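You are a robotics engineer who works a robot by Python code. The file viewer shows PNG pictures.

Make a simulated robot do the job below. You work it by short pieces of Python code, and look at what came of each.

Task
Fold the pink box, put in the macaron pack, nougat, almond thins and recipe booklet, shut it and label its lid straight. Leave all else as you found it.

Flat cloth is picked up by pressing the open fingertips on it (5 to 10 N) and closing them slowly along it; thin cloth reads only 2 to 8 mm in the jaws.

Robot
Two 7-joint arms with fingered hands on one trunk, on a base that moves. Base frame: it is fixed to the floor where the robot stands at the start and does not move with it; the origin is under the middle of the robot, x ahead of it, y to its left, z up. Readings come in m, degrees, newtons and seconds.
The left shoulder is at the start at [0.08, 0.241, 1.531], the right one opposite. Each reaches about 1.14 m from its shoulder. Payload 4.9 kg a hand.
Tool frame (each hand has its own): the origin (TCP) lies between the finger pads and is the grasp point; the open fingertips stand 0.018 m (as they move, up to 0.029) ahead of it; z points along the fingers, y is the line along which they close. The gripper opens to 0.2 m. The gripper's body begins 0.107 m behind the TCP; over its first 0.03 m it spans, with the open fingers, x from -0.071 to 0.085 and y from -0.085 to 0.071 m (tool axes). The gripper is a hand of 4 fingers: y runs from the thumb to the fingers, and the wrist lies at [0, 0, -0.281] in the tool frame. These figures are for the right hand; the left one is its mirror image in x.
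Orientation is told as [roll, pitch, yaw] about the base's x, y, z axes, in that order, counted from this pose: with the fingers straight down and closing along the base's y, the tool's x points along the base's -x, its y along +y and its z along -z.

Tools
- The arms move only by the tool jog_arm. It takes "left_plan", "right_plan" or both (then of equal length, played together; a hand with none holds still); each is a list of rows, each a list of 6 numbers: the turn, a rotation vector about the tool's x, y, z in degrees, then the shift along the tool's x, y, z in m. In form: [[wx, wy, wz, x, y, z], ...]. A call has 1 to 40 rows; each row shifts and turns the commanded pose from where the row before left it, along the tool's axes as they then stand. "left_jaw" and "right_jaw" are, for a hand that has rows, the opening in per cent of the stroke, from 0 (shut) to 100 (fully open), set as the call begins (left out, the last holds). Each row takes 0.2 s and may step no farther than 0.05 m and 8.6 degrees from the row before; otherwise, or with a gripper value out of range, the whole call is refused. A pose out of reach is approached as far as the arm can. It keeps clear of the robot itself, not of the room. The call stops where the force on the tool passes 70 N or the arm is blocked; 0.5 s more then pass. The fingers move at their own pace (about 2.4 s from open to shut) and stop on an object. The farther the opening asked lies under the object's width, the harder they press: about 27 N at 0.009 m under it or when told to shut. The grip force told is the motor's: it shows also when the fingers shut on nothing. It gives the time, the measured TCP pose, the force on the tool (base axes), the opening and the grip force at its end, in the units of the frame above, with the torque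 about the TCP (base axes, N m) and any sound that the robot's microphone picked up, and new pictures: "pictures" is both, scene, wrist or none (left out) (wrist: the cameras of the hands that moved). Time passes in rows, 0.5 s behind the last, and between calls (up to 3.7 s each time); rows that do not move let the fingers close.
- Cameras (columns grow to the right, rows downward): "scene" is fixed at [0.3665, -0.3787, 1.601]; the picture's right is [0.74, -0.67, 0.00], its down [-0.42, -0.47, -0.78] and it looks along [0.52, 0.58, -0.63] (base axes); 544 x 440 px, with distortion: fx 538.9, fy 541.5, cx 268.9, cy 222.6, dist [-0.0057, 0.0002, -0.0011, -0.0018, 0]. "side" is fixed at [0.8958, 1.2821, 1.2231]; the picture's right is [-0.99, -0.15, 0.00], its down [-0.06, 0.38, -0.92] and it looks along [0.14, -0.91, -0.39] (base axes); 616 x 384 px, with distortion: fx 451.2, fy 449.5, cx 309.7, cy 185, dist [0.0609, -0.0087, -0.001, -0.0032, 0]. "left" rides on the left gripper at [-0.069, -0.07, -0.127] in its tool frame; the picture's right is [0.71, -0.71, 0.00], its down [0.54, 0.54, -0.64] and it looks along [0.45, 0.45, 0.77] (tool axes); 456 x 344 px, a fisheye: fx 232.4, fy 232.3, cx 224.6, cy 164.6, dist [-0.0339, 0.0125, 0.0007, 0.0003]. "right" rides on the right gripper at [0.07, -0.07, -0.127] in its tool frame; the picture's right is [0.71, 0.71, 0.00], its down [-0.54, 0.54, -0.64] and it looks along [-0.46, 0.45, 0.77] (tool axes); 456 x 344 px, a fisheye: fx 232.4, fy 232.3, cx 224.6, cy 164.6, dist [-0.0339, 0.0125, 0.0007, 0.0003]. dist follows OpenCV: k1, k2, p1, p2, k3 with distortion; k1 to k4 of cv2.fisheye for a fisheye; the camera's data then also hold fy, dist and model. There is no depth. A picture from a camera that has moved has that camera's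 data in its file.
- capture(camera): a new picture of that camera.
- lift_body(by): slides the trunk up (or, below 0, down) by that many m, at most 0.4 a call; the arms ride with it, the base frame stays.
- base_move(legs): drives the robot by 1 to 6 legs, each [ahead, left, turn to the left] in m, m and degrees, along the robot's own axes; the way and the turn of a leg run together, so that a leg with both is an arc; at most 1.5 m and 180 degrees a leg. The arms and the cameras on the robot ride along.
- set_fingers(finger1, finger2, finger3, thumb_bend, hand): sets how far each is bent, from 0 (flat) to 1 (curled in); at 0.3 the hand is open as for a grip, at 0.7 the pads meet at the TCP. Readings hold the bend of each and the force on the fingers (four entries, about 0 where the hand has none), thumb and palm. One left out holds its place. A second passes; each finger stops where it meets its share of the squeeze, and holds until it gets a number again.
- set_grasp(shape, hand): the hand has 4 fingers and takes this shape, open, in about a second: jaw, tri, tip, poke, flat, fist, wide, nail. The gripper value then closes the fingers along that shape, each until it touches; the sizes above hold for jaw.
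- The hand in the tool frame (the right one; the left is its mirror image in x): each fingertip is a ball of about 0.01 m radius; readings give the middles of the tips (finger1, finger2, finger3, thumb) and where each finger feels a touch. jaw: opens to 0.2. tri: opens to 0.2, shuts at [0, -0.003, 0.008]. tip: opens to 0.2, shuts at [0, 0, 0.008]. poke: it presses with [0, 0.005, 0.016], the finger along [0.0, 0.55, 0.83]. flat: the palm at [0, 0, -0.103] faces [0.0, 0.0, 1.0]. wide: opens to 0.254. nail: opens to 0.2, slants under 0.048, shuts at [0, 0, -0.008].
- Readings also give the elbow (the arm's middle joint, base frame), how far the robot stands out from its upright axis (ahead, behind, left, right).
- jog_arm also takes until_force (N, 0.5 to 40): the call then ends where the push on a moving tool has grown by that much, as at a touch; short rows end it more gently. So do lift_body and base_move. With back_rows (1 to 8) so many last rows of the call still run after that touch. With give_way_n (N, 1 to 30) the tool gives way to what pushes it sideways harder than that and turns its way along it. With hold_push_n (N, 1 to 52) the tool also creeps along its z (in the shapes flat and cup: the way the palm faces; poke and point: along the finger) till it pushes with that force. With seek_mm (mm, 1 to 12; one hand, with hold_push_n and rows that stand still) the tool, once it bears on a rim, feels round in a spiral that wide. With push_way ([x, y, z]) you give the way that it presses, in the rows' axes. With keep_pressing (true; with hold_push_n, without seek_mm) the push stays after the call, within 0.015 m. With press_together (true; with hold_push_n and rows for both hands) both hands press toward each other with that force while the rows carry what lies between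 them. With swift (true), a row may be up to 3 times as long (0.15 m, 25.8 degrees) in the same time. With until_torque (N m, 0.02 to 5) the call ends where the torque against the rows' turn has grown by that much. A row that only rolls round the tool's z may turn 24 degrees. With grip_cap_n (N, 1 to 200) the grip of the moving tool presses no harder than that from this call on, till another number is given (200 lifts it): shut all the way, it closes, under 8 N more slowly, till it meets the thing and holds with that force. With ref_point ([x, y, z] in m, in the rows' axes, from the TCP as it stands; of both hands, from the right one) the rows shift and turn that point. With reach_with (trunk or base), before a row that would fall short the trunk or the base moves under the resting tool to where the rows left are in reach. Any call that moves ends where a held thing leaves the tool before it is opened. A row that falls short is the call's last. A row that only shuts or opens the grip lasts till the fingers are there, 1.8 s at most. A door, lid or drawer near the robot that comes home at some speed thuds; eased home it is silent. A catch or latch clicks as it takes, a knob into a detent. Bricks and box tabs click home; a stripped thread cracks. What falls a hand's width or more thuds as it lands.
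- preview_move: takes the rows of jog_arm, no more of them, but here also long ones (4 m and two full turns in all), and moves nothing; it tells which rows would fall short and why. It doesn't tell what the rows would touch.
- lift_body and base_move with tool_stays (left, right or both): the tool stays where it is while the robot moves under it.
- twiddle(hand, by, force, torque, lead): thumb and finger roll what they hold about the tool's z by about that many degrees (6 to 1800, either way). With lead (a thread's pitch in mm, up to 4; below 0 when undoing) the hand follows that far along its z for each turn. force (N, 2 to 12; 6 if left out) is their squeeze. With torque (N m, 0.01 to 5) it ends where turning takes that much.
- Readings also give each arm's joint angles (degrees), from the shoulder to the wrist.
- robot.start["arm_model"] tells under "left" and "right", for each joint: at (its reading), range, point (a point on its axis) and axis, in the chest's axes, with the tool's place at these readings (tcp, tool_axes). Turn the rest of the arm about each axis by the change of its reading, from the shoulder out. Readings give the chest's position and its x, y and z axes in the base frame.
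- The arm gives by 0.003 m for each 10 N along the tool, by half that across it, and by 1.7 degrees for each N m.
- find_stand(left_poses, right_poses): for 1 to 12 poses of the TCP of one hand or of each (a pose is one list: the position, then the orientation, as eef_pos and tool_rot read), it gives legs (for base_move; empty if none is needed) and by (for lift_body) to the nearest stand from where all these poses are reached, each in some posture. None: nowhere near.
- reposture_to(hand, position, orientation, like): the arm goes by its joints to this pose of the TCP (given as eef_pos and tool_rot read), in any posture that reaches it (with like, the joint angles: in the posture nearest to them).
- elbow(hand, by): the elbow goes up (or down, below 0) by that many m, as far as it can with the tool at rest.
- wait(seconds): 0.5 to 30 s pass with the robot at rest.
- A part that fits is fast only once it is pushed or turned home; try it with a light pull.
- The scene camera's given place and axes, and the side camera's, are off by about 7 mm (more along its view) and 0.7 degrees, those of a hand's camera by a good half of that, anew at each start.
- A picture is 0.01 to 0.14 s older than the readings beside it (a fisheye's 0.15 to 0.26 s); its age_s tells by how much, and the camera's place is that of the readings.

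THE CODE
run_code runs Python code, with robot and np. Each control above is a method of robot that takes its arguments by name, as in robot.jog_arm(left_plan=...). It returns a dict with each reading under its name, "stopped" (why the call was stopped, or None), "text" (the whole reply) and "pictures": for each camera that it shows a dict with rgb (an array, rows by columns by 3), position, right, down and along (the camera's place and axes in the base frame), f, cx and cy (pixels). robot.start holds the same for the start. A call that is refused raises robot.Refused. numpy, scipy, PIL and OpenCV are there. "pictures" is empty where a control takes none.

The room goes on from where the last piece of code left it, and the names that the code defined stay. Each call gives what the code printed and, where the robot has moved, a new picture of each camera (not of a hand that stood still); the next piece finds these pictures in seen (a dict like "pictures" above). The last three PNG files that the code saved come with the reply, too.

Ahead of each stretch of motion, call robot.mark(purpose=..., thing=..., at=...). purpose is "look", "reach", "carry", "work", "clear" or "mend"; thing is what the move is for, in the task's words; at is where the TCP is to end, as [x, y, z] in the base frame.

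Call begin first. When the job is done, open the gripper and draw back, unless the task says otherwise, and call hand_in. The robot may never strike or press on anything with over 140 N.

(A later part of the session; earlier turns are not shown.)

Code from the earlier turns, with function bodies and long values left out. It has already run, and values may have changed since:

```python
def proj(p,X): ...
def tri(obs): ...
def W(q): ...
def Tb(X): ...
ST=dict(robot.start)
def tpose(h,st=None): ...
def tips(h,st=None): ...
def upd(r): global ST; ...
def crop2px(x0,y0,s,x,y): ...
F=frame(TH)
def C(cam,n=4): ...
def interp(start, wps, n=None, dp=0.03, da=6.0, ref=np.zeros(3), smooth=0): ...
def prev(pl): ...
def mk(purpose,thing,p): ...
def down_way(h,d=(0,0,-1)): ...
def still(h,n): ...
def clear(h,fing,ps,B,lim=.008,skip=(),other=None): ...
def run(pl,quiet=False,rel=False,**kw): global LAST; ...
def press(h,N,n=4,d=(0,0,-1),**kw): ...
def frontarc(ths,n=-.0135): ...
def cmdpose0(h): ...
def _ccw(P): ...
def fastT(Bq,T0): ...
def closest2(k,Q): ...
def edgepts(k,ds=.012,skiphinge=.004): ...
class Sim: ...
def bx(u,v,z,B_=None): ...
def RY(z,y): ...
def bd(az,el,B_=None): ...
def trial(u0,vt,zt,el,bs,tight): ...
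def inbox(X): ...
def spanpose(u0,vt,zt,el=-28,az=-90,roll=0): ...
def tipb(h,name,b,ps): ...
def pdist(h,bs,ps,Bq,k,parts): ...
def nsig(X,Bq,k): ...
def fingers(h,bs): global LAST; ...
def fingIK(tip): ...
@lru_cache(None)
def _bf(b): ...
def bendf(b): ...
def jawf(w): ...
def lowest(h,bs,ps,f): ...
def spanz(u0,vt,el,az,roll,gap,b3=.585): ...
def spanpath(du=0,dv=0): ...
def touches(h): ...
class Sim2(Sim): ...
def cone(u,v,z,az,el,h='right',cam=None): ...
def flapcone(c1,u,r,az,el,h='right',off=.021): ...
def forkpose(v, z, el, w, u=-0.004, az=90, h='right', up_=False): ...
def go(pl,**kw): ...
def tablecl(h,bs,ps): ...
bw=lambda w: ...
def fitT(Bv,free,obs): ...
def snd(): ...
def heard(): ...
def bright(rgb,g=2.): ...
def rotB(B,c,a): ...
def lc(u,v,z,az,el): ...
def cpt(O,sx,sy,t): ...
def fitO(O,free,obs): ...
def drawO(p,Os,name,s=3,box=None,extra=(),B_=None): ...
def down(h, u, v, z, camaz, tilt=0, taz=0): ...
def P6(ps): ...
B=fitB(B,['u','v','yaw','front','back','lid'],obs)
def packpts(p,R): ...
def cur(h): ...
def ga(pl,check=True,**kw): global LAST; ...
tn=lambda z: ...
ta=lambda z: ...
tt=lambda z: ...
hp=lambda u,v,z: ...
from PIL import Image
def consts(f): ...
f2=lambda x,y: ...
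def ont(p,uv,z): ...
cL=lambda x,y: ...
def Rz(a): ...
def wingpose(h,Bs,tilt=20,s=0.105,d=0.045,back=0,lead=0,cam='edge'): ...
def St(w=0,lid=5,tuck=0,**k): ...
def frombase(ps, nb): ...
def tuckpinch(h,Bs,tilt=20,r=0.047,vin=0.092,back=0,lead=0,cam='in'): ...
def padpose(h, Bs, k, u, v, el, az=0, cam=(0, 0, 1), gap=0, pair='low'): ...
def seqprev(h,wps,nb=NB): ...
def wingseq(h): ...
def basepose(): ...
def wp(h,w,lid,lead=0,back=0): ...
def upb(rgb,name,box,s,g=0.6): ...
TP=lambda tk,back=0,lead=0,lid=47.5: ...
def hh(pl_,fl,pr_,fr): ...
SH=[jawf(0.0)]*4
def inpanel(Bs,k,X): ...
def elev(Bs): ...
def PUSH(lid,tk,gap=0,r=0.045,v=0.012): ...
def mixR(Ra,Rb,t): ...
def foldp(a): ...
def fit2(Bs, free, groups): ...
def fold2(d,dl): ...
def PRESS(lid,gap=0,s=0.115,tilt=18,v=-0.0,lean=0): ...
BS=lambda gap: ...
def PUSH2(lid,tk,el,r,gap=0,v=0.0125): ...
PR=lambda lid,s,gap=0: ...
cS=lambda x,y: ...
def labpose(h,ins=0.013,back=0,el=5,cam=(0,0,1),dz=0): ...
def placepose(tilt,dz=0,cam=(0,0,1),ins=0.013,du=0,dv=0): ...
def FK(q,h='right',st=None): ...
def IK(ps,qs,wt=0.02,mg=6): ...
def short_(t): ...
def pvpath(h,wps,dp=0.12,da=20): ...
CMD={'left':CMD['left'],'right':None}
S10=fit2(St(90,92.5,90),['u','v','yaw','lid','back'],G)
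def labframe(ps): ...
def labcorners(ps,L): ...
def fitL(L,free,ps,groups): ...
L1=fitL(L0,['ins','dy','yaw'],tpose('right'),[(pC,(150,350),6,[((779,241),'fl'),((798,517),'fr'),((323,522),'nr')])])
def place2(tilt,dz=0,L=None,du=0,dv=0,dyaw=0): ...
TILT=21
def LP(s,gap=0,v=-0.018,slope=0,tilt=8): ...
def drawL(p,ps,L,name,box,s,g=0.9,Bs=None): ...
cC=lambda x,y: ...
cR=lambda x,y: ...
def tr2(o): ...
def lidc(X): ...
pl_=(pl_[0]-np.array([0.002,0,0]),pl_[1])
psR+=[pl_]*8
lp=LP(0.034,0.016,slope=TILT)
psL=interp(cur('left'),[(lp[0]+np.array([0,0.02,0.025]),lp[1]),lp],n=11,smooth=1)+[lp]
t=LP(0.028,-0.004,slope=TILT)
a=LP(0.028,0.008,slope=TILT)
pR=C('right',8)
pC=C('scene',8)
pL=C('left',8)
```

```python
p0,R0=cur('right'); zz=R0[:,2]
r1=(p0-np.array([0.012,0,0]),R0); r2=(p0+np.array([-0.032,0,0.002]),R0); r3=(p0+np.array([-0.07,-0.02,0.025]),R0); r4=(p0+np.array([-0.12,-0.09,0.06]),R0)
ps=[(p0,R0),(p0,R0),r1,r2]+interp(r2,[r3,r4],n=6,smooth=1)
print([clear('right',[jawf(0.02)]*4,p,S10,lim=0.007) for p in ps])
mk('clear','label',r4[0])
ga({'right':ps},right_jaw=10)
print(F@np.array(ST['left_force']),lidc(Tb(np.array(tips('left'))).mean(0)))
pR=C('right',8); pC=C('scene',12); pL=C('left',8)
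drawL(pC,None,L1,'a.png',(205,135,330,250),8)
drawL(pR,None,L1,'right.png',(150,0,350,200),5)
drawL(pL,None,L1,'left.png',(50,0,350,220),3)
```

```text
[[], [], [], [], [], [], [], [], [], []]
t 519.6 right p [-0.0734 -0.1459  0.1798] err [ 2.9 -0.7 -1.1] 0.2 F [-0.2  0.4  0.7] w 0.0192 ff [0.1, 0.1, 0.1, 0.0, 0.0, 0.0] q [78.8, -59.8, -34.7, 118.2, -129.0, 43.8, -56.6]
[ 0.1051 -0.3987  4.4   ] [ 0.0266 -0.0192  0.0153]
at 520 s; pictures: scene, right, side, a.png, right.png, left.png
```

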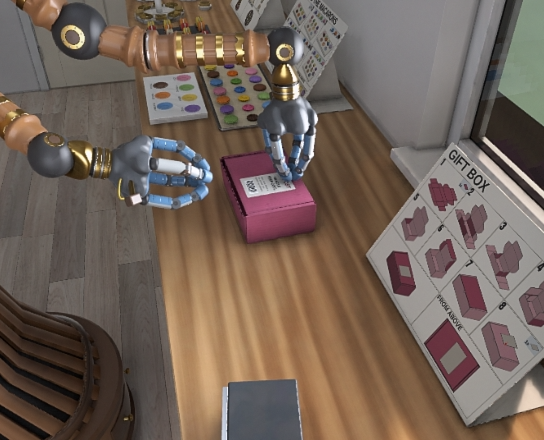

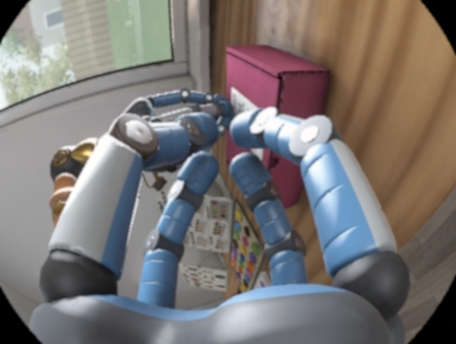

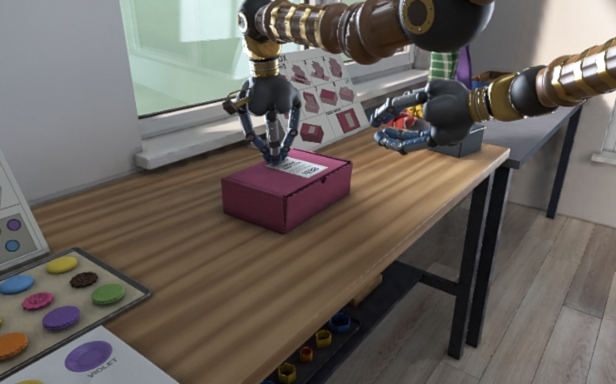

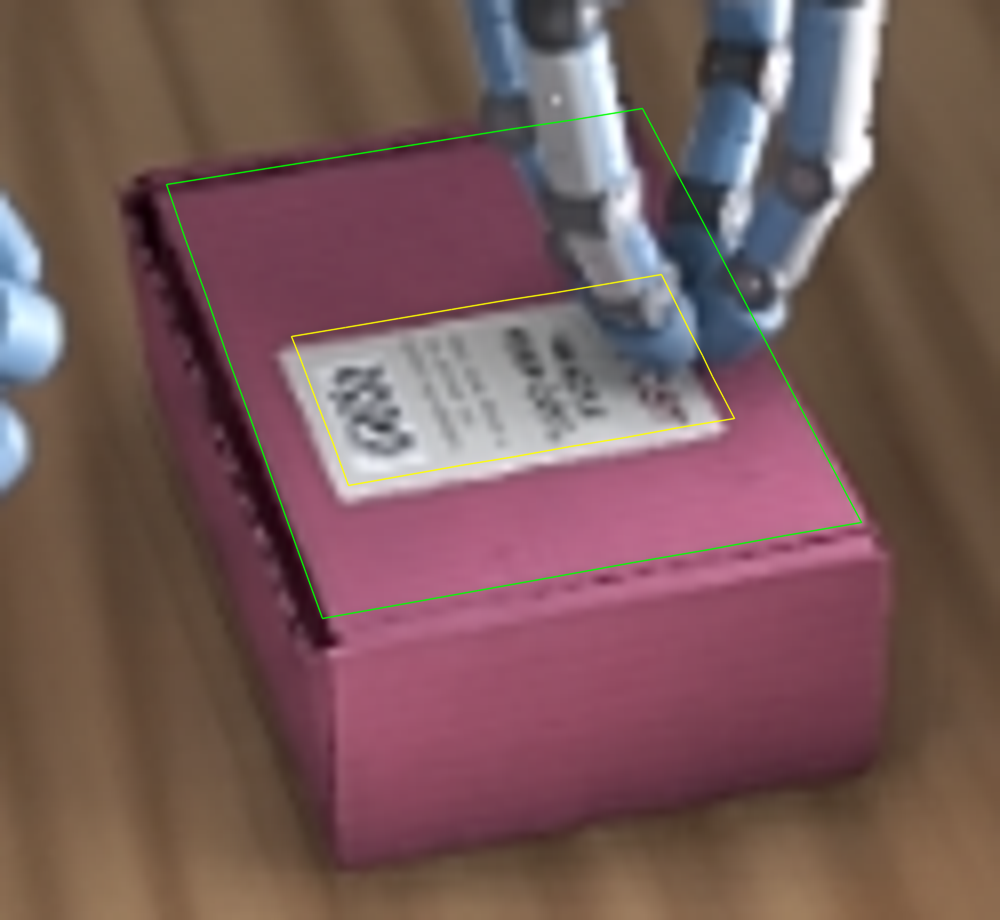

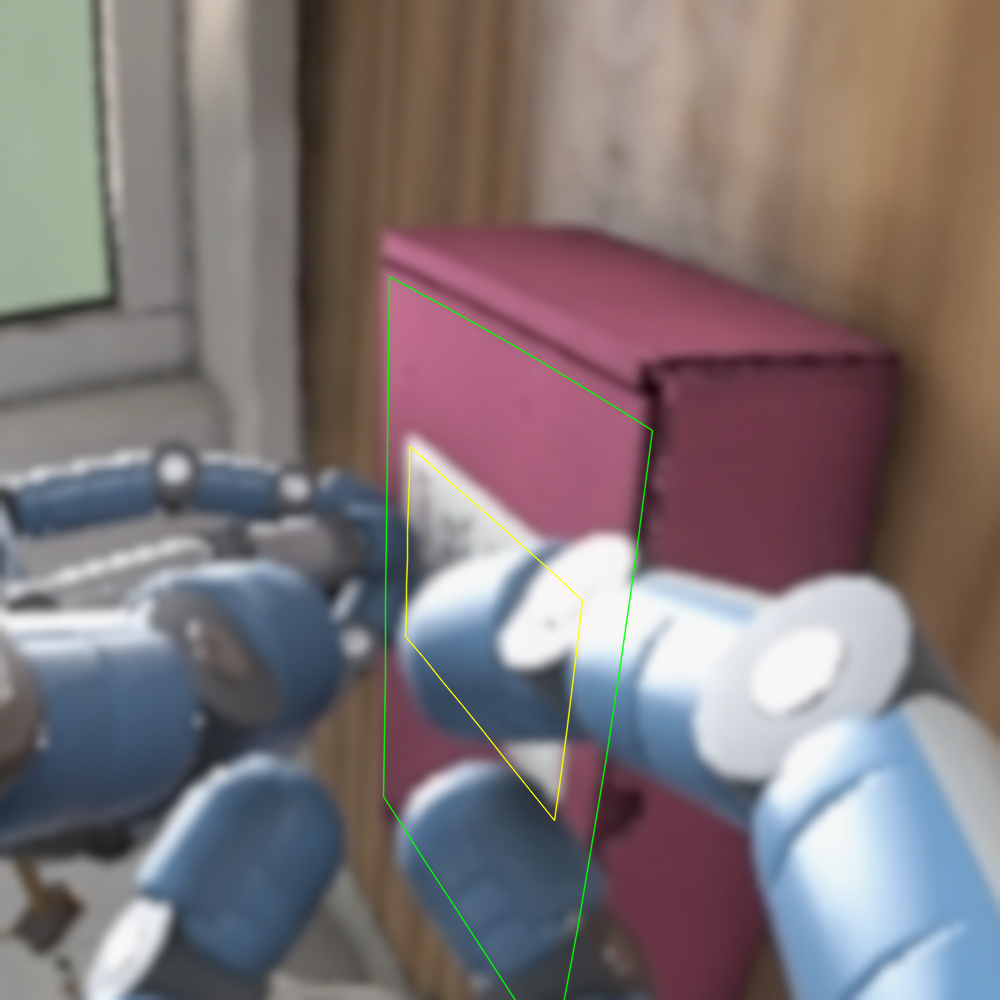

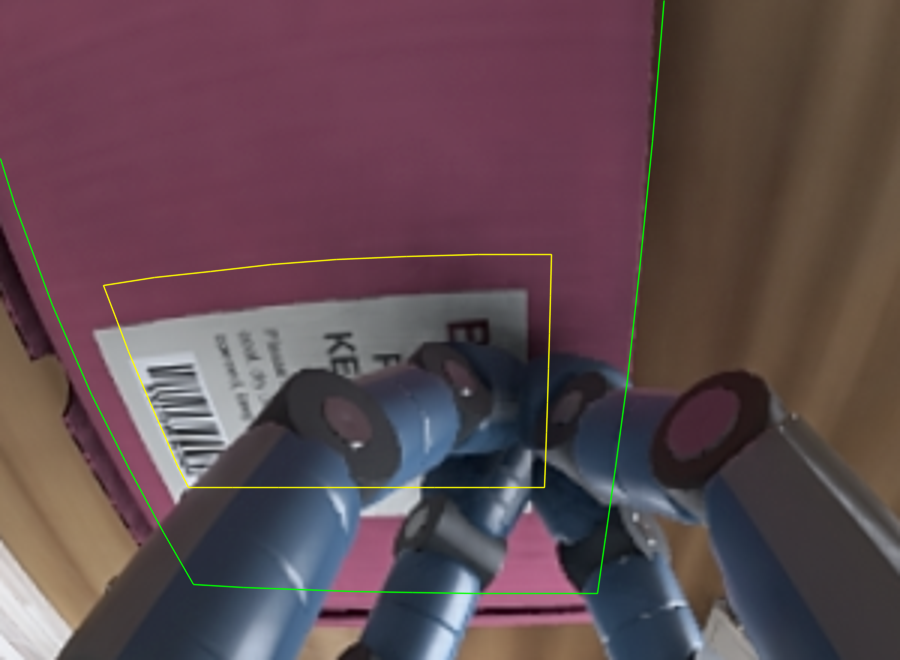

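```python
from scipy.ndimage import map_coordinates
def edgefit(p,P0,P1,z,ch,w=0.005,n=30,sign=None):
    # find the strongest edge near segment P0-P1 on plane z; returns angle and mid point
    img=ch(p['rgb'].astype(float)); P0=np.array(P0,float);P1=np.array(P1,float)
    d=(P1-P0)/np.linalg.norm(P1-P0); nn=np.array([-d[1],d[0]]); pts=[]
    os_=np.linspace(-w,w,41)
    for t in np.linspace(0,1,n):
        c=P0+(P1-P0)*t
        uv=np.array([np.array(proj(p,W([*(c+o*nn),z]))).reshape(-1)[:2] for o in os_])
        v=map_coordinates(img,[uv[:,1],uv[:,0]],order=3); g=np.gradient(v)
        g=np.abs(g) if sign is None else np.maximum(sign*g,0)
        k=g.argmax(); m=g>0.5*g[k]; lo_=k;hi_=k
        while lo_>0 and m[lo_-1]: lo_-=1
        while hi_<40 and m[hi_+1]: hi_+=1
        o=(os_[lo_:hi_+1]*g[lo_:hi_+1]).sum()/g[lo_:hi_+1].sum(); pts.append(c+o*nn)
    pts=np.array(pts); c=pts.mean(0); U=np.linalg.svd(pts-c)[2]; dd=U[0]*np.sign(U[0]@d)
    return round(np.degrees(np.arctan2(dd[1],dd[0])),2),np.round(c,4),round(np.std((pts-c)@U[1])*1000,2)
gr=lambda a:a[...,1]; red=lambda a:a[...,0]-a[...,1]
cA=lambda x,y:crop2px(205,135,8,x,y)
zl=0.0795
nl,nr,fr=[ont(pC,cA(*a),zl)[:2] for a in [(278,353),(343,502),(730,430)]]
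print(nl,nr,fr)
print('label right',edgefit(pC,nr+.08*(fr-nr),nr+.92*(fr-nr),zl,gr))
print('label left',edgefit(pC,nl+.08*(fr-nr),nl+.7*(fr-nr),zl,gr))
print('label near',edgefit(pC,nr+.1*(nl-nr),nr+.9*(nl-nr),zl,gr))
b0,b1=[ont(pC,cA(*a),0)[:2] for a in [(343,868),(873,772)]]
print('box right bottom',edgefit(pC,b0+.05*(b1-b0),b0+.95*(b1-b0),0,red))
f0,f1=[ont(pC,cA(*a),0.078)[:2] for a in [(338,625),(160,195)]]
print('lid front',edgefit(pC,f0+.05*(f1-f0),f0+.95*(f1-f0),0.078,lambda a:a[...,0],w=0.004,sign=-1))
t0_,t1_=[ont(pC,cA(*a),0.082)[:2] for a in [(140,178),(480,122)]]
print('box left top',edgefit(pC,t0_+.05*(t1_-t0_),t0_+.95*(t1_-t0_),0.082,lambda a:a[...,2]-a[...,1]))
pS=C('side',12)
G=[(pC,(205,135),8,[((343,868),('base',-.0785,-.1235)),((873,772),('base',.0785,-.1235))])]
upb(pS['rgb'],'b.png',(210,130,360,240),7,0.7)
```

```text
[ 0.0333 -0.0259] [ 0.0366 -0.1016] [ 0.1514 -0.0952]
label right (np.float64(2.61), array([ 0.094 , -0.0987]), np.float64(0.48))
label left (np.float64(3.02), array([ 0.078 , -0.0225]), np.float64(0.43))
label near (np.float64(92.11), array([ 0.0345, -0.0638]), np.float64(0.21))
box right bottom (np.float64(1.92), array([ 0.0993, -0.1612]), np.float64(0.32))
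lid front (np.float64(92.41), array([ 0.0175, -0.0426]), np.float64(0.2))
box left top (np.float64(2.29), array([0.0647, 0.0774]), np.float64(0.34))
at 520 s; pictures: b.png
```

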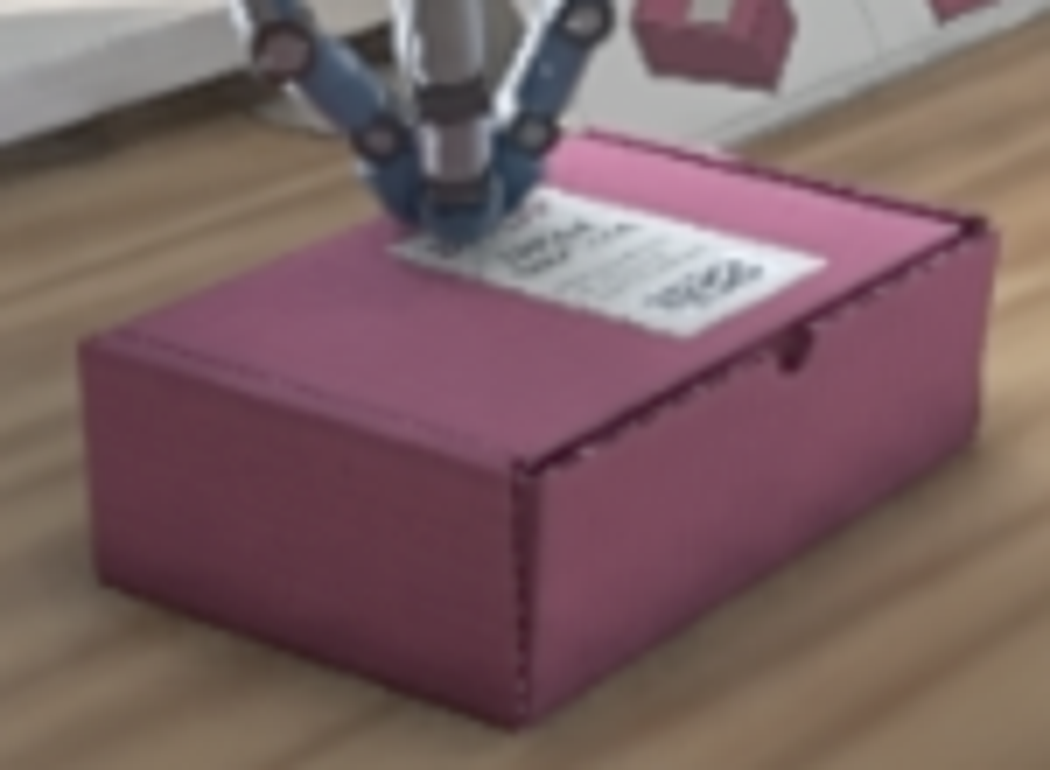

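```python
S10.update(u=0.0943,v=-0.0385,yaw=2.2); B.update(u=0.0943,v=-0.0385,yaw=2.2)
for s in [0.043,0.081,0.118]:
    CMD['left']=None
    p0,R0=tpose('left')
    t=LP(s,0.002,v=-0.022,tilt=3)
    t=(np.array([t[0][0],t[0][1],p0[2]+0.001]),t[1])
    mk('work','label',t[0])
    ps=[(p0+(t[0]-p0)*f+np.array([0,0,dz]),mixR(R0,t[1],f)) for f,dz in [(0.0,0.005),(0.5,0.007),(1,0.004),(1,0.0)]]
    ga({'left':ps})
    run(still('left',6),rel=True,hold_push_n=8,push_way=down_way('left'))
    print(s,lidc(Tb(np.array(tips('left'))).mean(0)),heard())
pC=C('scene',8); pL=C('left',8); pS=C('side',8)
drawL(pC,None,L1,'a.png',(205,135,330,250),8)
drawL(pL,None,L1,'left.png',(80,0,380,220),3)
upb(pS['rgb'],'b.png',(210,130,360,240),7,0.7)
```

```text
t 520.8 left p [ 0.1307 -0.0587  0.1037] err [ 0.2 -0.  -0.4] 0.3 F [-0.6 -0.9 -0.1] w 0.0001 ff [0.0, 0.1, 0.0, 0.0, 0.1, 0.1] q [-25.5, 40.2, 11.3, 52.4, -4.4, -90.5, -116.2]
t 522.2 left p [ 0.1307 -0.0578  0.102 ] err [ 0.1  0.9 -1.7] 0.2 F [-1.   1.5  6.8] w 0.0001 ff [0.0, 0.0, 0.0, 0.0, 0.0, 0.0] q [-25.4, 40.5, 11.2, 51.4, -4.4, -89.9, -116.2]
[]
0.043 [ 0.0424 -0.0219  0.0144] None
t 523.5 left p [ 0.093  -0.0602  0.0995] err [ 0.5 -0.1 -3.5] 0.3 F [-0.2 -0.7  1.3] w 0.0001 ff [0.0, 0.0, 0.0, 0.2, 0.0, 0.1] q [-27.7, 34.0, 10.7, 62.5, -3.6, -94.3, -114.6]
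t 524.8 left p [ 0.0921 -0.0603  0.1002] err [-0.9 -0.   0.7] 0.2 F [-1.6  1.3  9.9] w 0.0001 ff [0.0, 0.0, 0.1, 0.0, 0.1, 0.0] q [-27.6, 34.2, 10.6, 62.1, -3.7, -94.2, -114.5]
[]
0.081 [ 0.081  -0.0228  0.0134] None
t 526.0 left p [ 0.0546 -0.0637  0.0997] err [-0.9 -2.1 -1.5] 0.5 F [-2.   0.5  4.4] w 0.0001 ff [0.1, 0.1, 0.0, 0.0, 0.0, 0.1] q [-29.2, 28.8, 10.3, 70.7, -2.1, -97.6, -113.6]
t 527.4 left p [ 0.0547 -0.0636  0.0996] err [ 0.1  0.  -0.1] 0.0 F [-1.2 -0.8  6.6] w 0.0001 ff [0.1, 0.0, 0.1, 0.0, 0.0, 0.0] q [-29.2, 28.9, 10.2, 70.6, -2.1, -97.6, -113.6]
[]
0.118 [ 0.1189 -0.025   0.0137] None
at 527 s; pictures: scene, left, side, a.png, left.png, b.png
```

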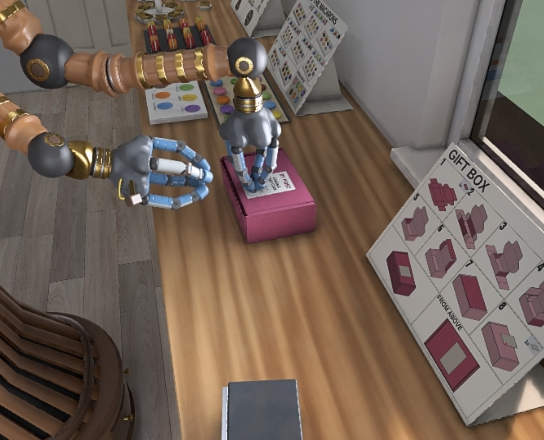

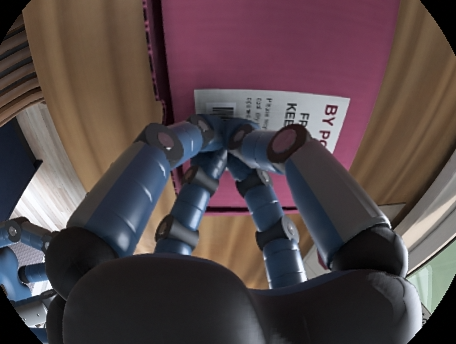

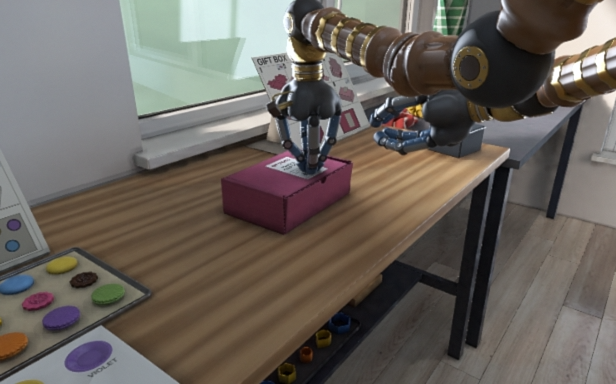

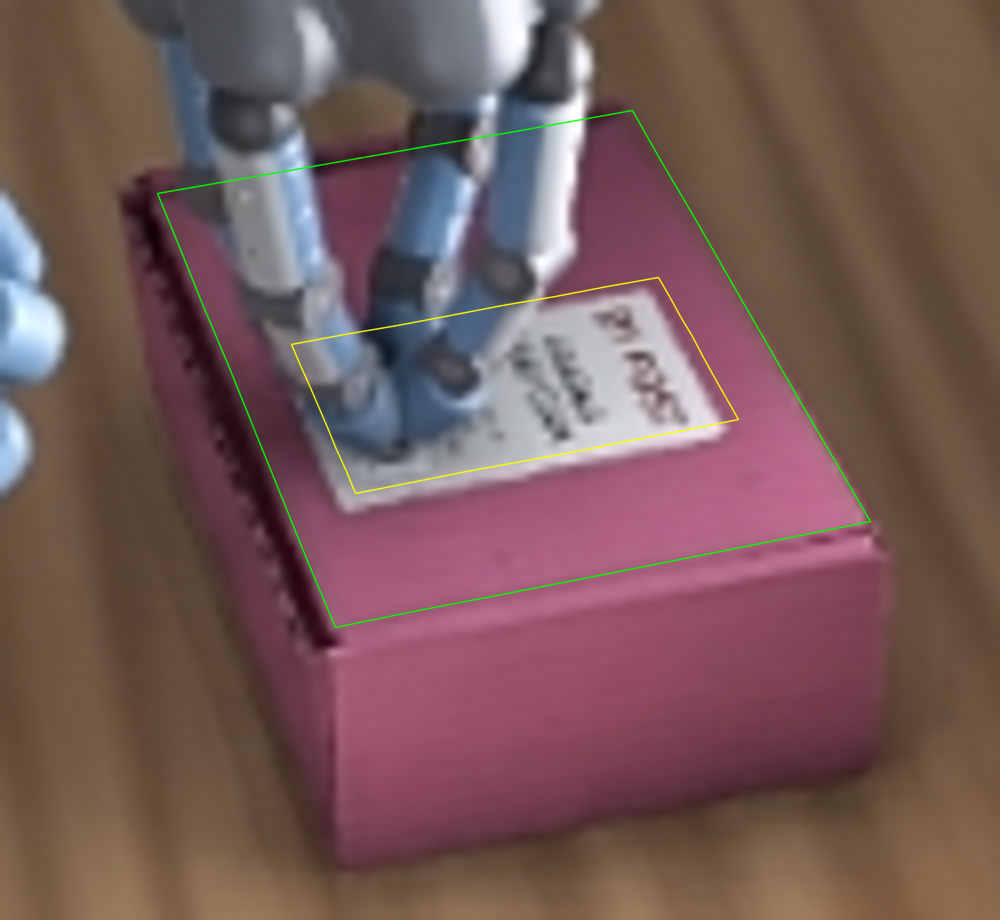

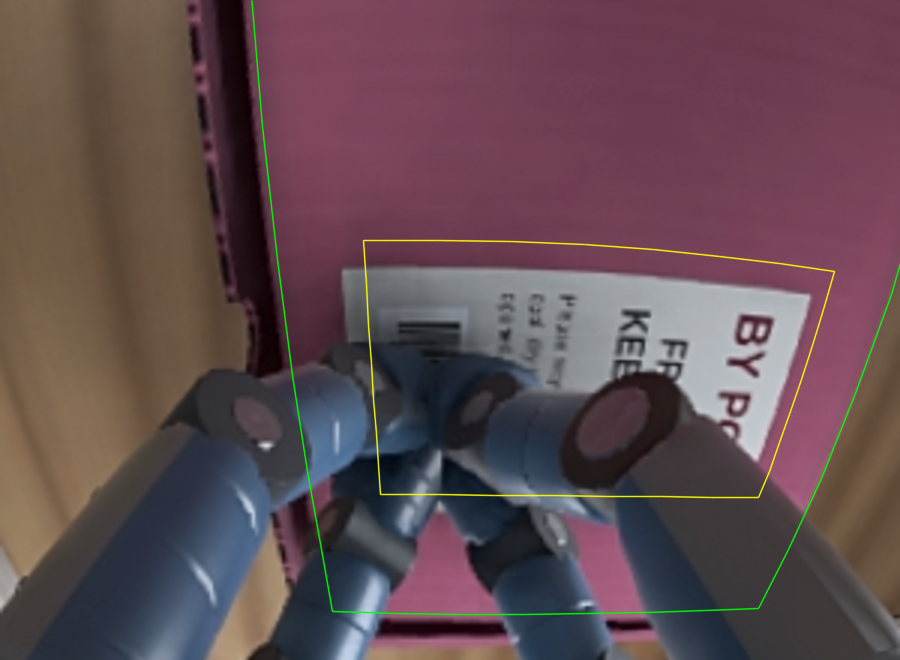

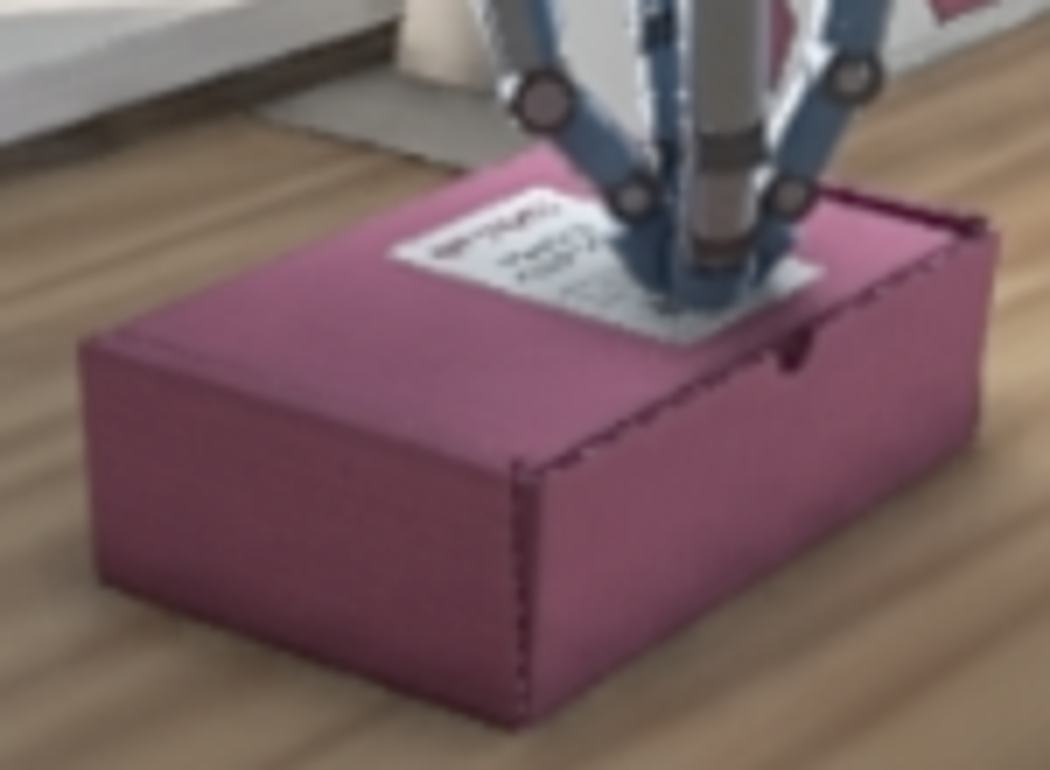

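```python
p0,R0=tpose('left')
t=LP(0.052,0,v=-0.022,tilt=0); t=(np.array([t[0][0],t[0][1],p0[2]+0.0015]),t[1])
ps=interp((p0,R0),[t],n=7)
mk('work','label',t[0])
run({'left':ps},rel=True,left_jaw=21,hold_push_n=5,push_way=down_way('left'))
print([lidc(x) for x in Tb(np.array(tips('left')))])
pC=C('scene',8); pL=C('left',8)
drawL(pC,None,L1,'a.png',(205,135,330,250),8)
drawL(pL,None,L1,'left.png',(50,0,350,220),3)
```

```text
t 529.3 left p [ 0.1235 -0.0586  0.0983] err [ 1.9  0.9 -2.8] 0.4 F [-1.5 -1.5  3.8] w 0.042 ff [0.0, 0.1, 0.6, 0.0, 4.2, 0.0] q [-25.4, 39.8, 8.3, 52.1, -5.3, -91.0, -114.2]
[array([ 0.0718, -0.0001,  0.0123]), array([ 0.0713, -0.0425,  0.012 ]), array([ 0.0291, -0.0415,  0.0124]), array([ 0.0301, -0.0016,  0.0123])]
at 529 s; pictures: scene, left, side, a.png, left.png
```

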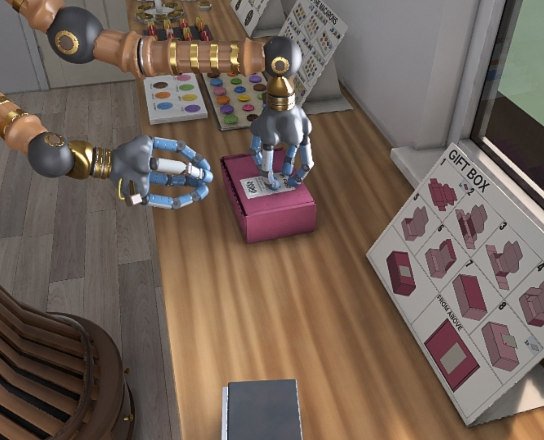

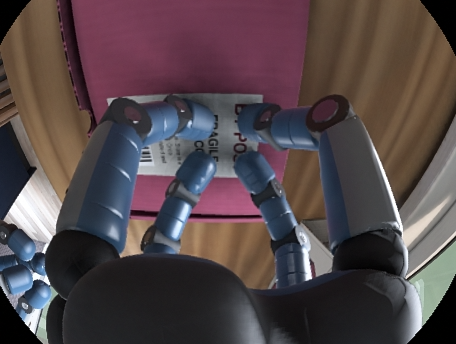

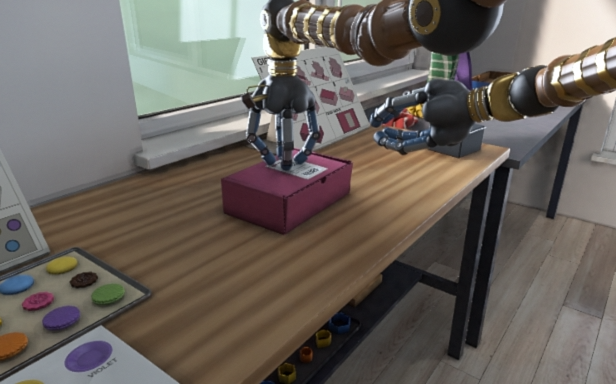

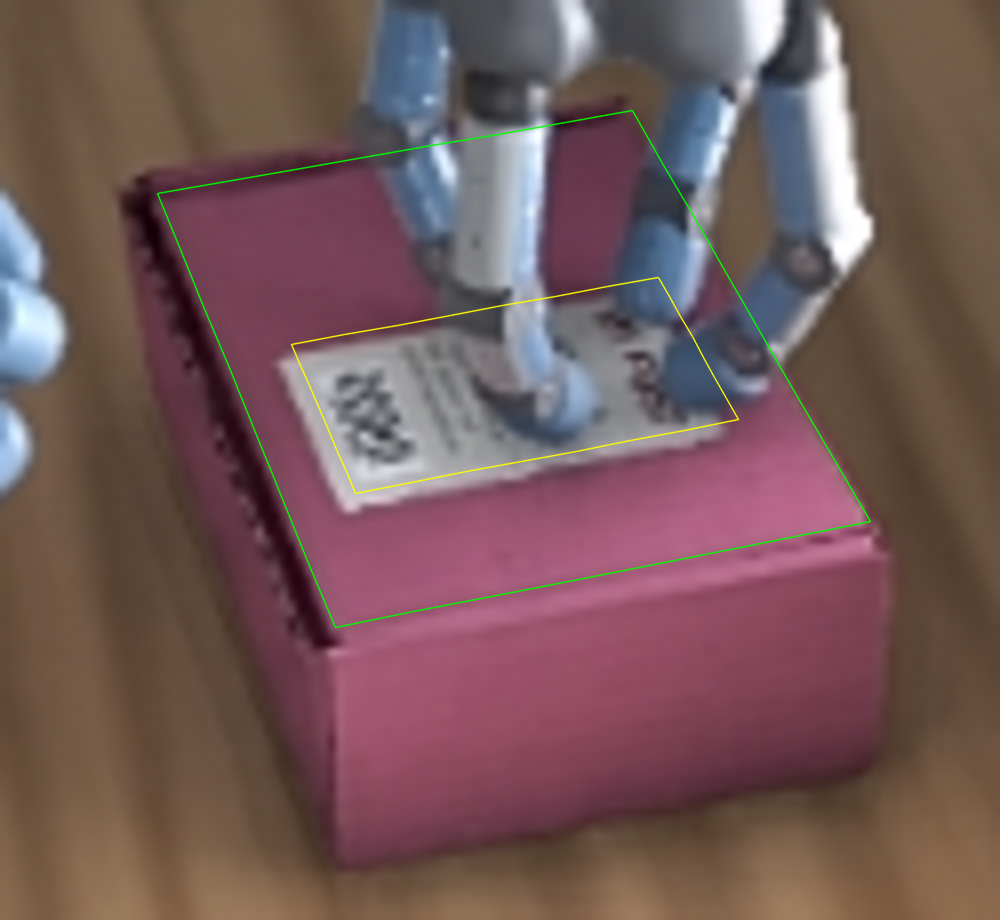

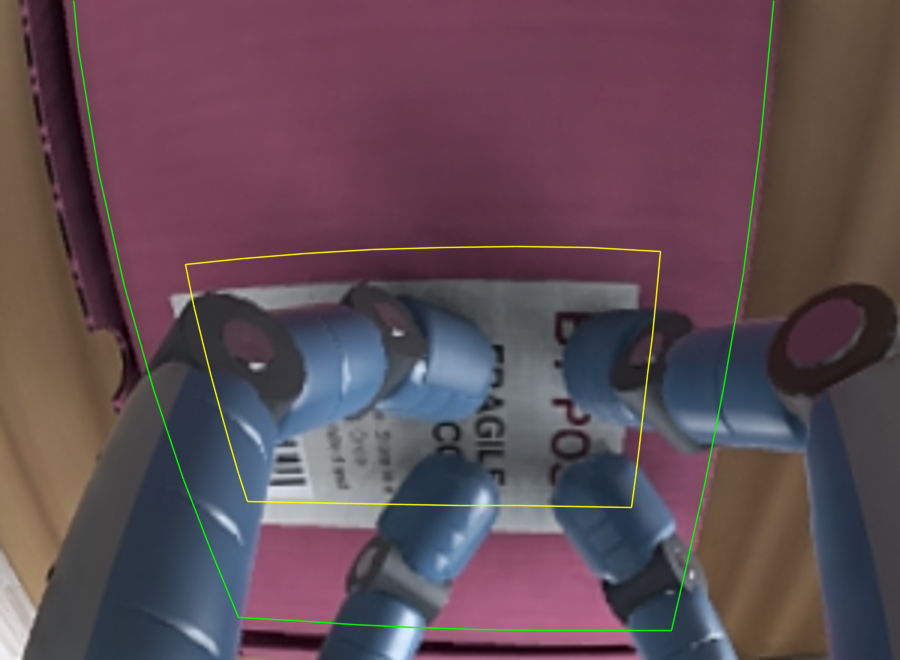

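```python
CMD={'left':None,'right':None}
p0,R0=tpose('left'); q0_,Q0=tpose('right')
eL=down('left',0.0,0.17,0.22,105,22,-25)
psL=interp((p0,R0),[(p0+np.array([-0.003,0.003,0.04]),R0),eL],n=12,smooth=1)
eR=(q0_+np.array([-0.01,-0.14,0.04]),Q0)
psR=interp((q0_,Q0),[eR],n=12)
pl={'left':psL,'right':psR}
print(short_(prev(pl)),min(hh(a,[jawf(0.13)]*4,b,[jawf(0.13)]*4)[0] for a,b in zip(psL,psR)))
print([clear('right',[jawf(0.13)]*4,b,S10,lim=0.02) for b in psR[::3]],[clear('left',[jawf(0.13)]*4,b,S10,lim=0.02) for b in psL[::3]])
```

```text
every row is in reach 81
[[], [], [], []] [[], [], [], []]
at 529 s; pictures: scene, side
```

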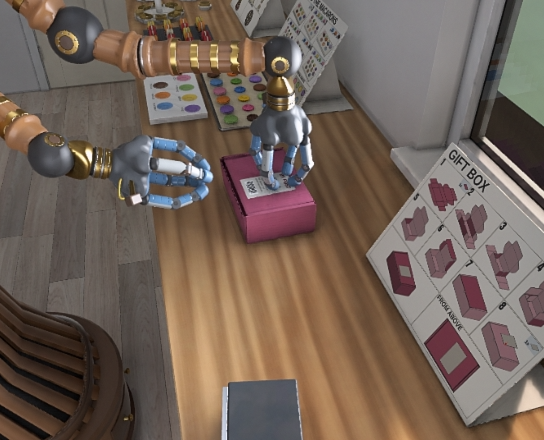

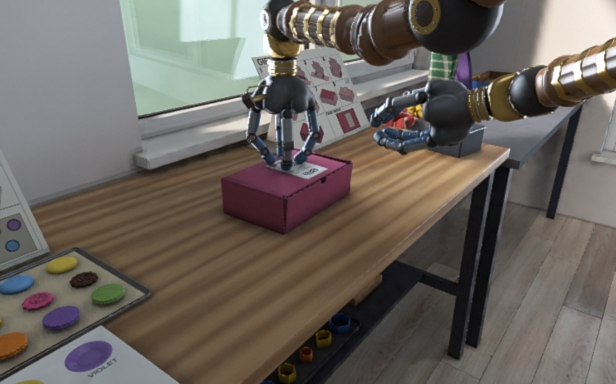

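```python
mk('clear','pink box',eL[0])
ga(pl,left_jaw=65,right_jaw=65)
upd(robot.wait(seconds=2))
pC=C('scene',12); pS=C('side',12); pL=C('left',8)
upb(pC['rgb'],'a.png',(205,135,330,250),8,0.9)
upb(pS['rgb'],'b.png',(210,130,360,240),7,0.7)
nl,nr,fr=[ont(pC,cA(*a),0.078)[:2] for a in [(278,358),(348,513),(728,432)]]
print('label right',edgefit(pC,nr+.08*(fr-nr),nr+.92*(fr-nr),0.078,gr))
print('label left',edgefit(pC,nl+.08*(fr-nr),nl+.92*(fr-nr),0.078,gr))
print('label near',edgefit(pC,nr+.1*(nl-nr),nr+.9*(nl-nr),0.076,gr))
print('label far',edgefit(pC,fr+.1*(nl-nr),fr+.9*(nl-nr),0.080,gr))
print('lid front',edgefit(pC,f0+.05*(f1-f0),f0+.95*(f1-f0),0.076,lambda a:a[...,0],w=0.004,sign=-1))
print('box right bottom',edgefit(pC,b0+.05*(b1-b0),b0+.95*(b1-b0),0,red))
# compare the surroundings with the start
st=robot.start['pictures']; print(list(st.keys()))
rows=[np.hstack([st[c]['rgb'],p['rgb']]) for c,p in [('scene',pC),('side',pS)] if c in st]
wmax=max(r.shape[1] for r in rows)
Image.fromarray(np.vstack([np.pad(r,((0,0),(0,wmax-r.shape[1]),(0,0))) for r in rows])).save('cmp.png')
```

```text
t 532.8 left p [-0.0052  0.1705  0.2255] err [-2.5 -0.8 -1.9] 0.4 F [ 0.2 -0.7  0.3] w 0.129 ff [0.2, 0.1, 0.0, 0.1, 0.0, 0.1] q [-14.9, 7.2, 16.6, 117.2, 7.8, -104.3, -120.7]
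t 532.8 right p [-0.0835 -0.2873  0.2213] err [ 0.1 -2.3  0.5] 0.0 F [-0.2 -0.9 -0.5] w 0.1285 ff [0.1, 0.1, 0.0, 0.0, 0.1, 0.1] q [81.2, -48.0, -31.4, 126.9, -133.8, 57.8, -38.7]
label right (np.float64(4.26), array([ 0.0942, -0.0988]), np.float64(0.44))
label left (np.float64(4.14), array([ 0.0903, -0.0221]), np.float64(0.37))
label near (np.float64(92.16), array([ 0.0349, -0.0656]), np.float64(0.21))
label far (np.float64(91.87), array([ 0.1483, -0.0547]), np.float64(0.17))
lid front (np.float64(92.36), array([ 0.0174, -0.0426]), np.float64(0.22))
box right bottom (np.float64(1.83), array([ 0.0993, -0.1613]), np.float64(0.36))
['scene', 'right', 'left', 'side']
at 535 s; pictures: scene, right, left, side, a.png, b.png, cmp.png
```

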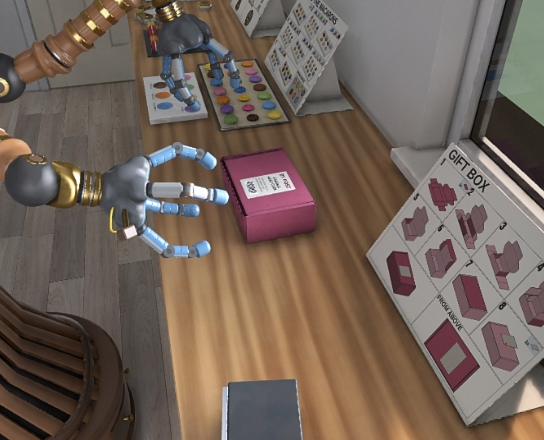

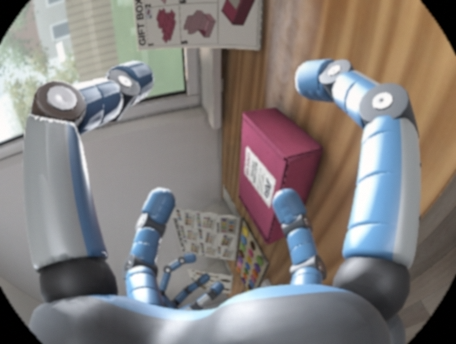

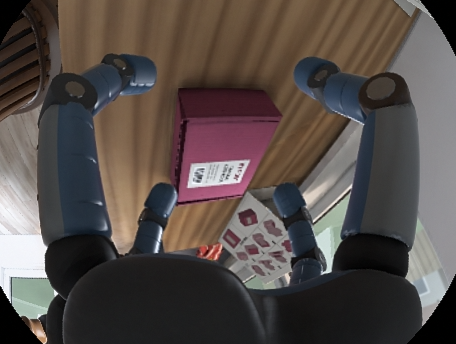

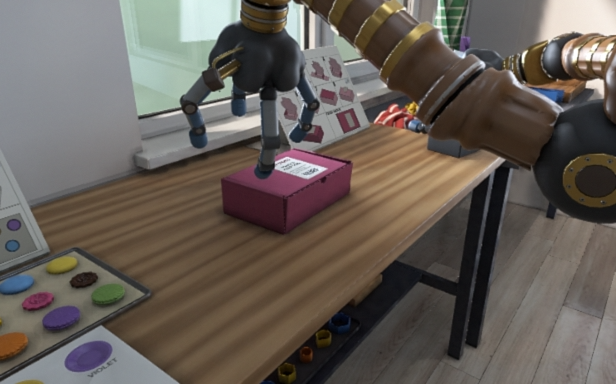

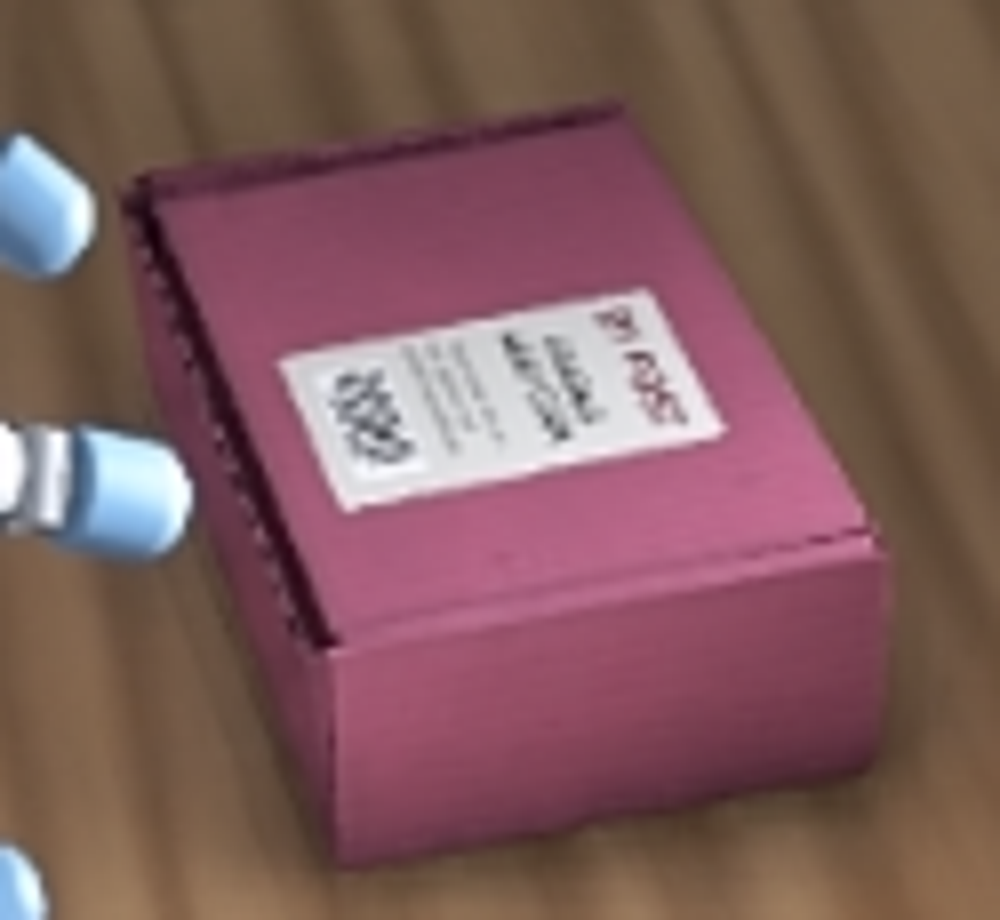

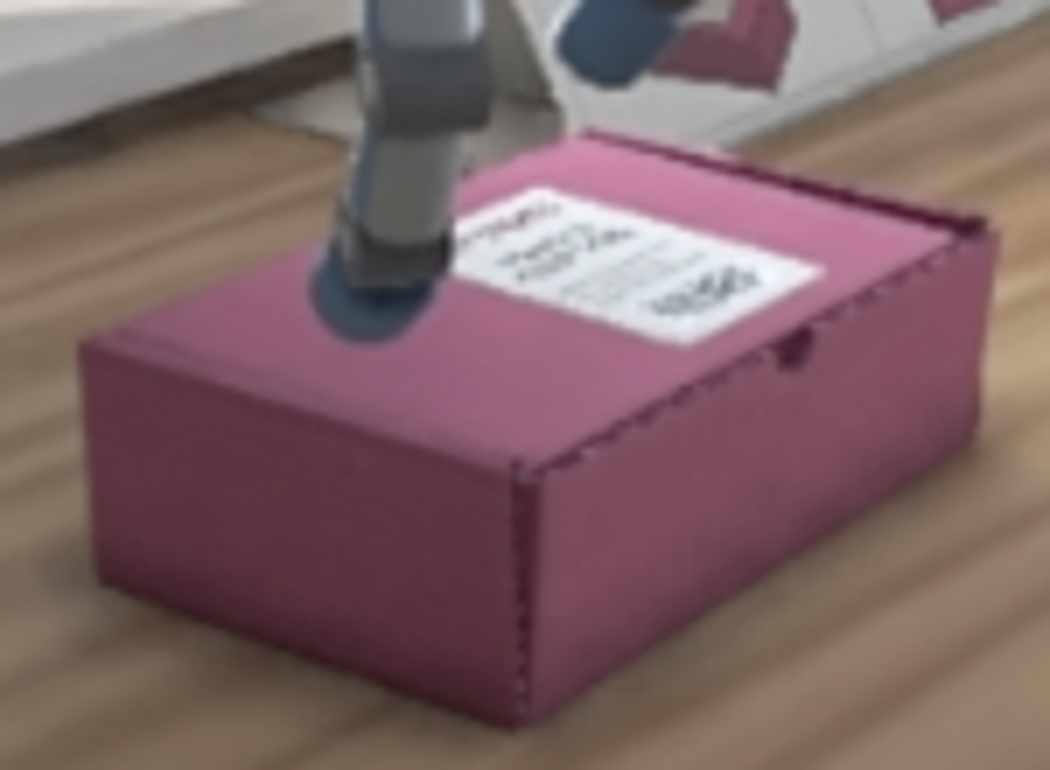

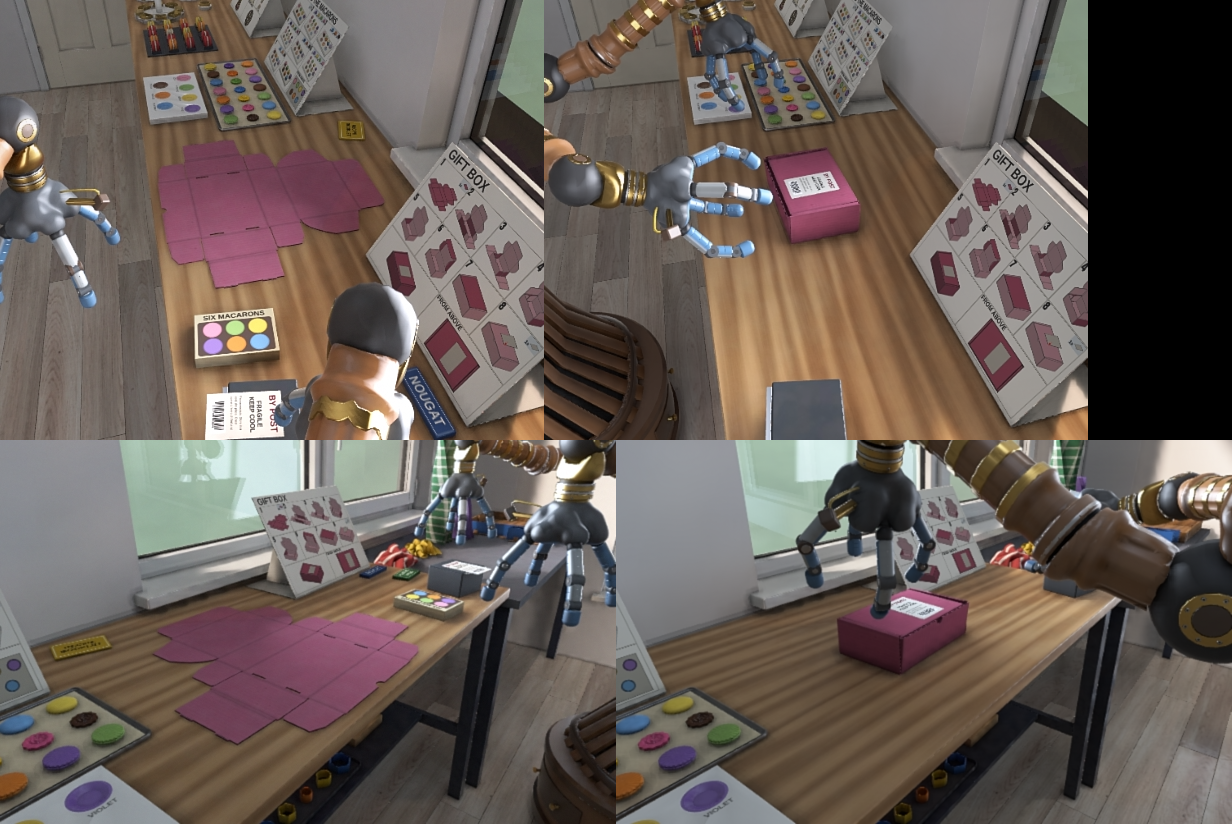

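Request:
hand_in()

```text
Handed in.
```

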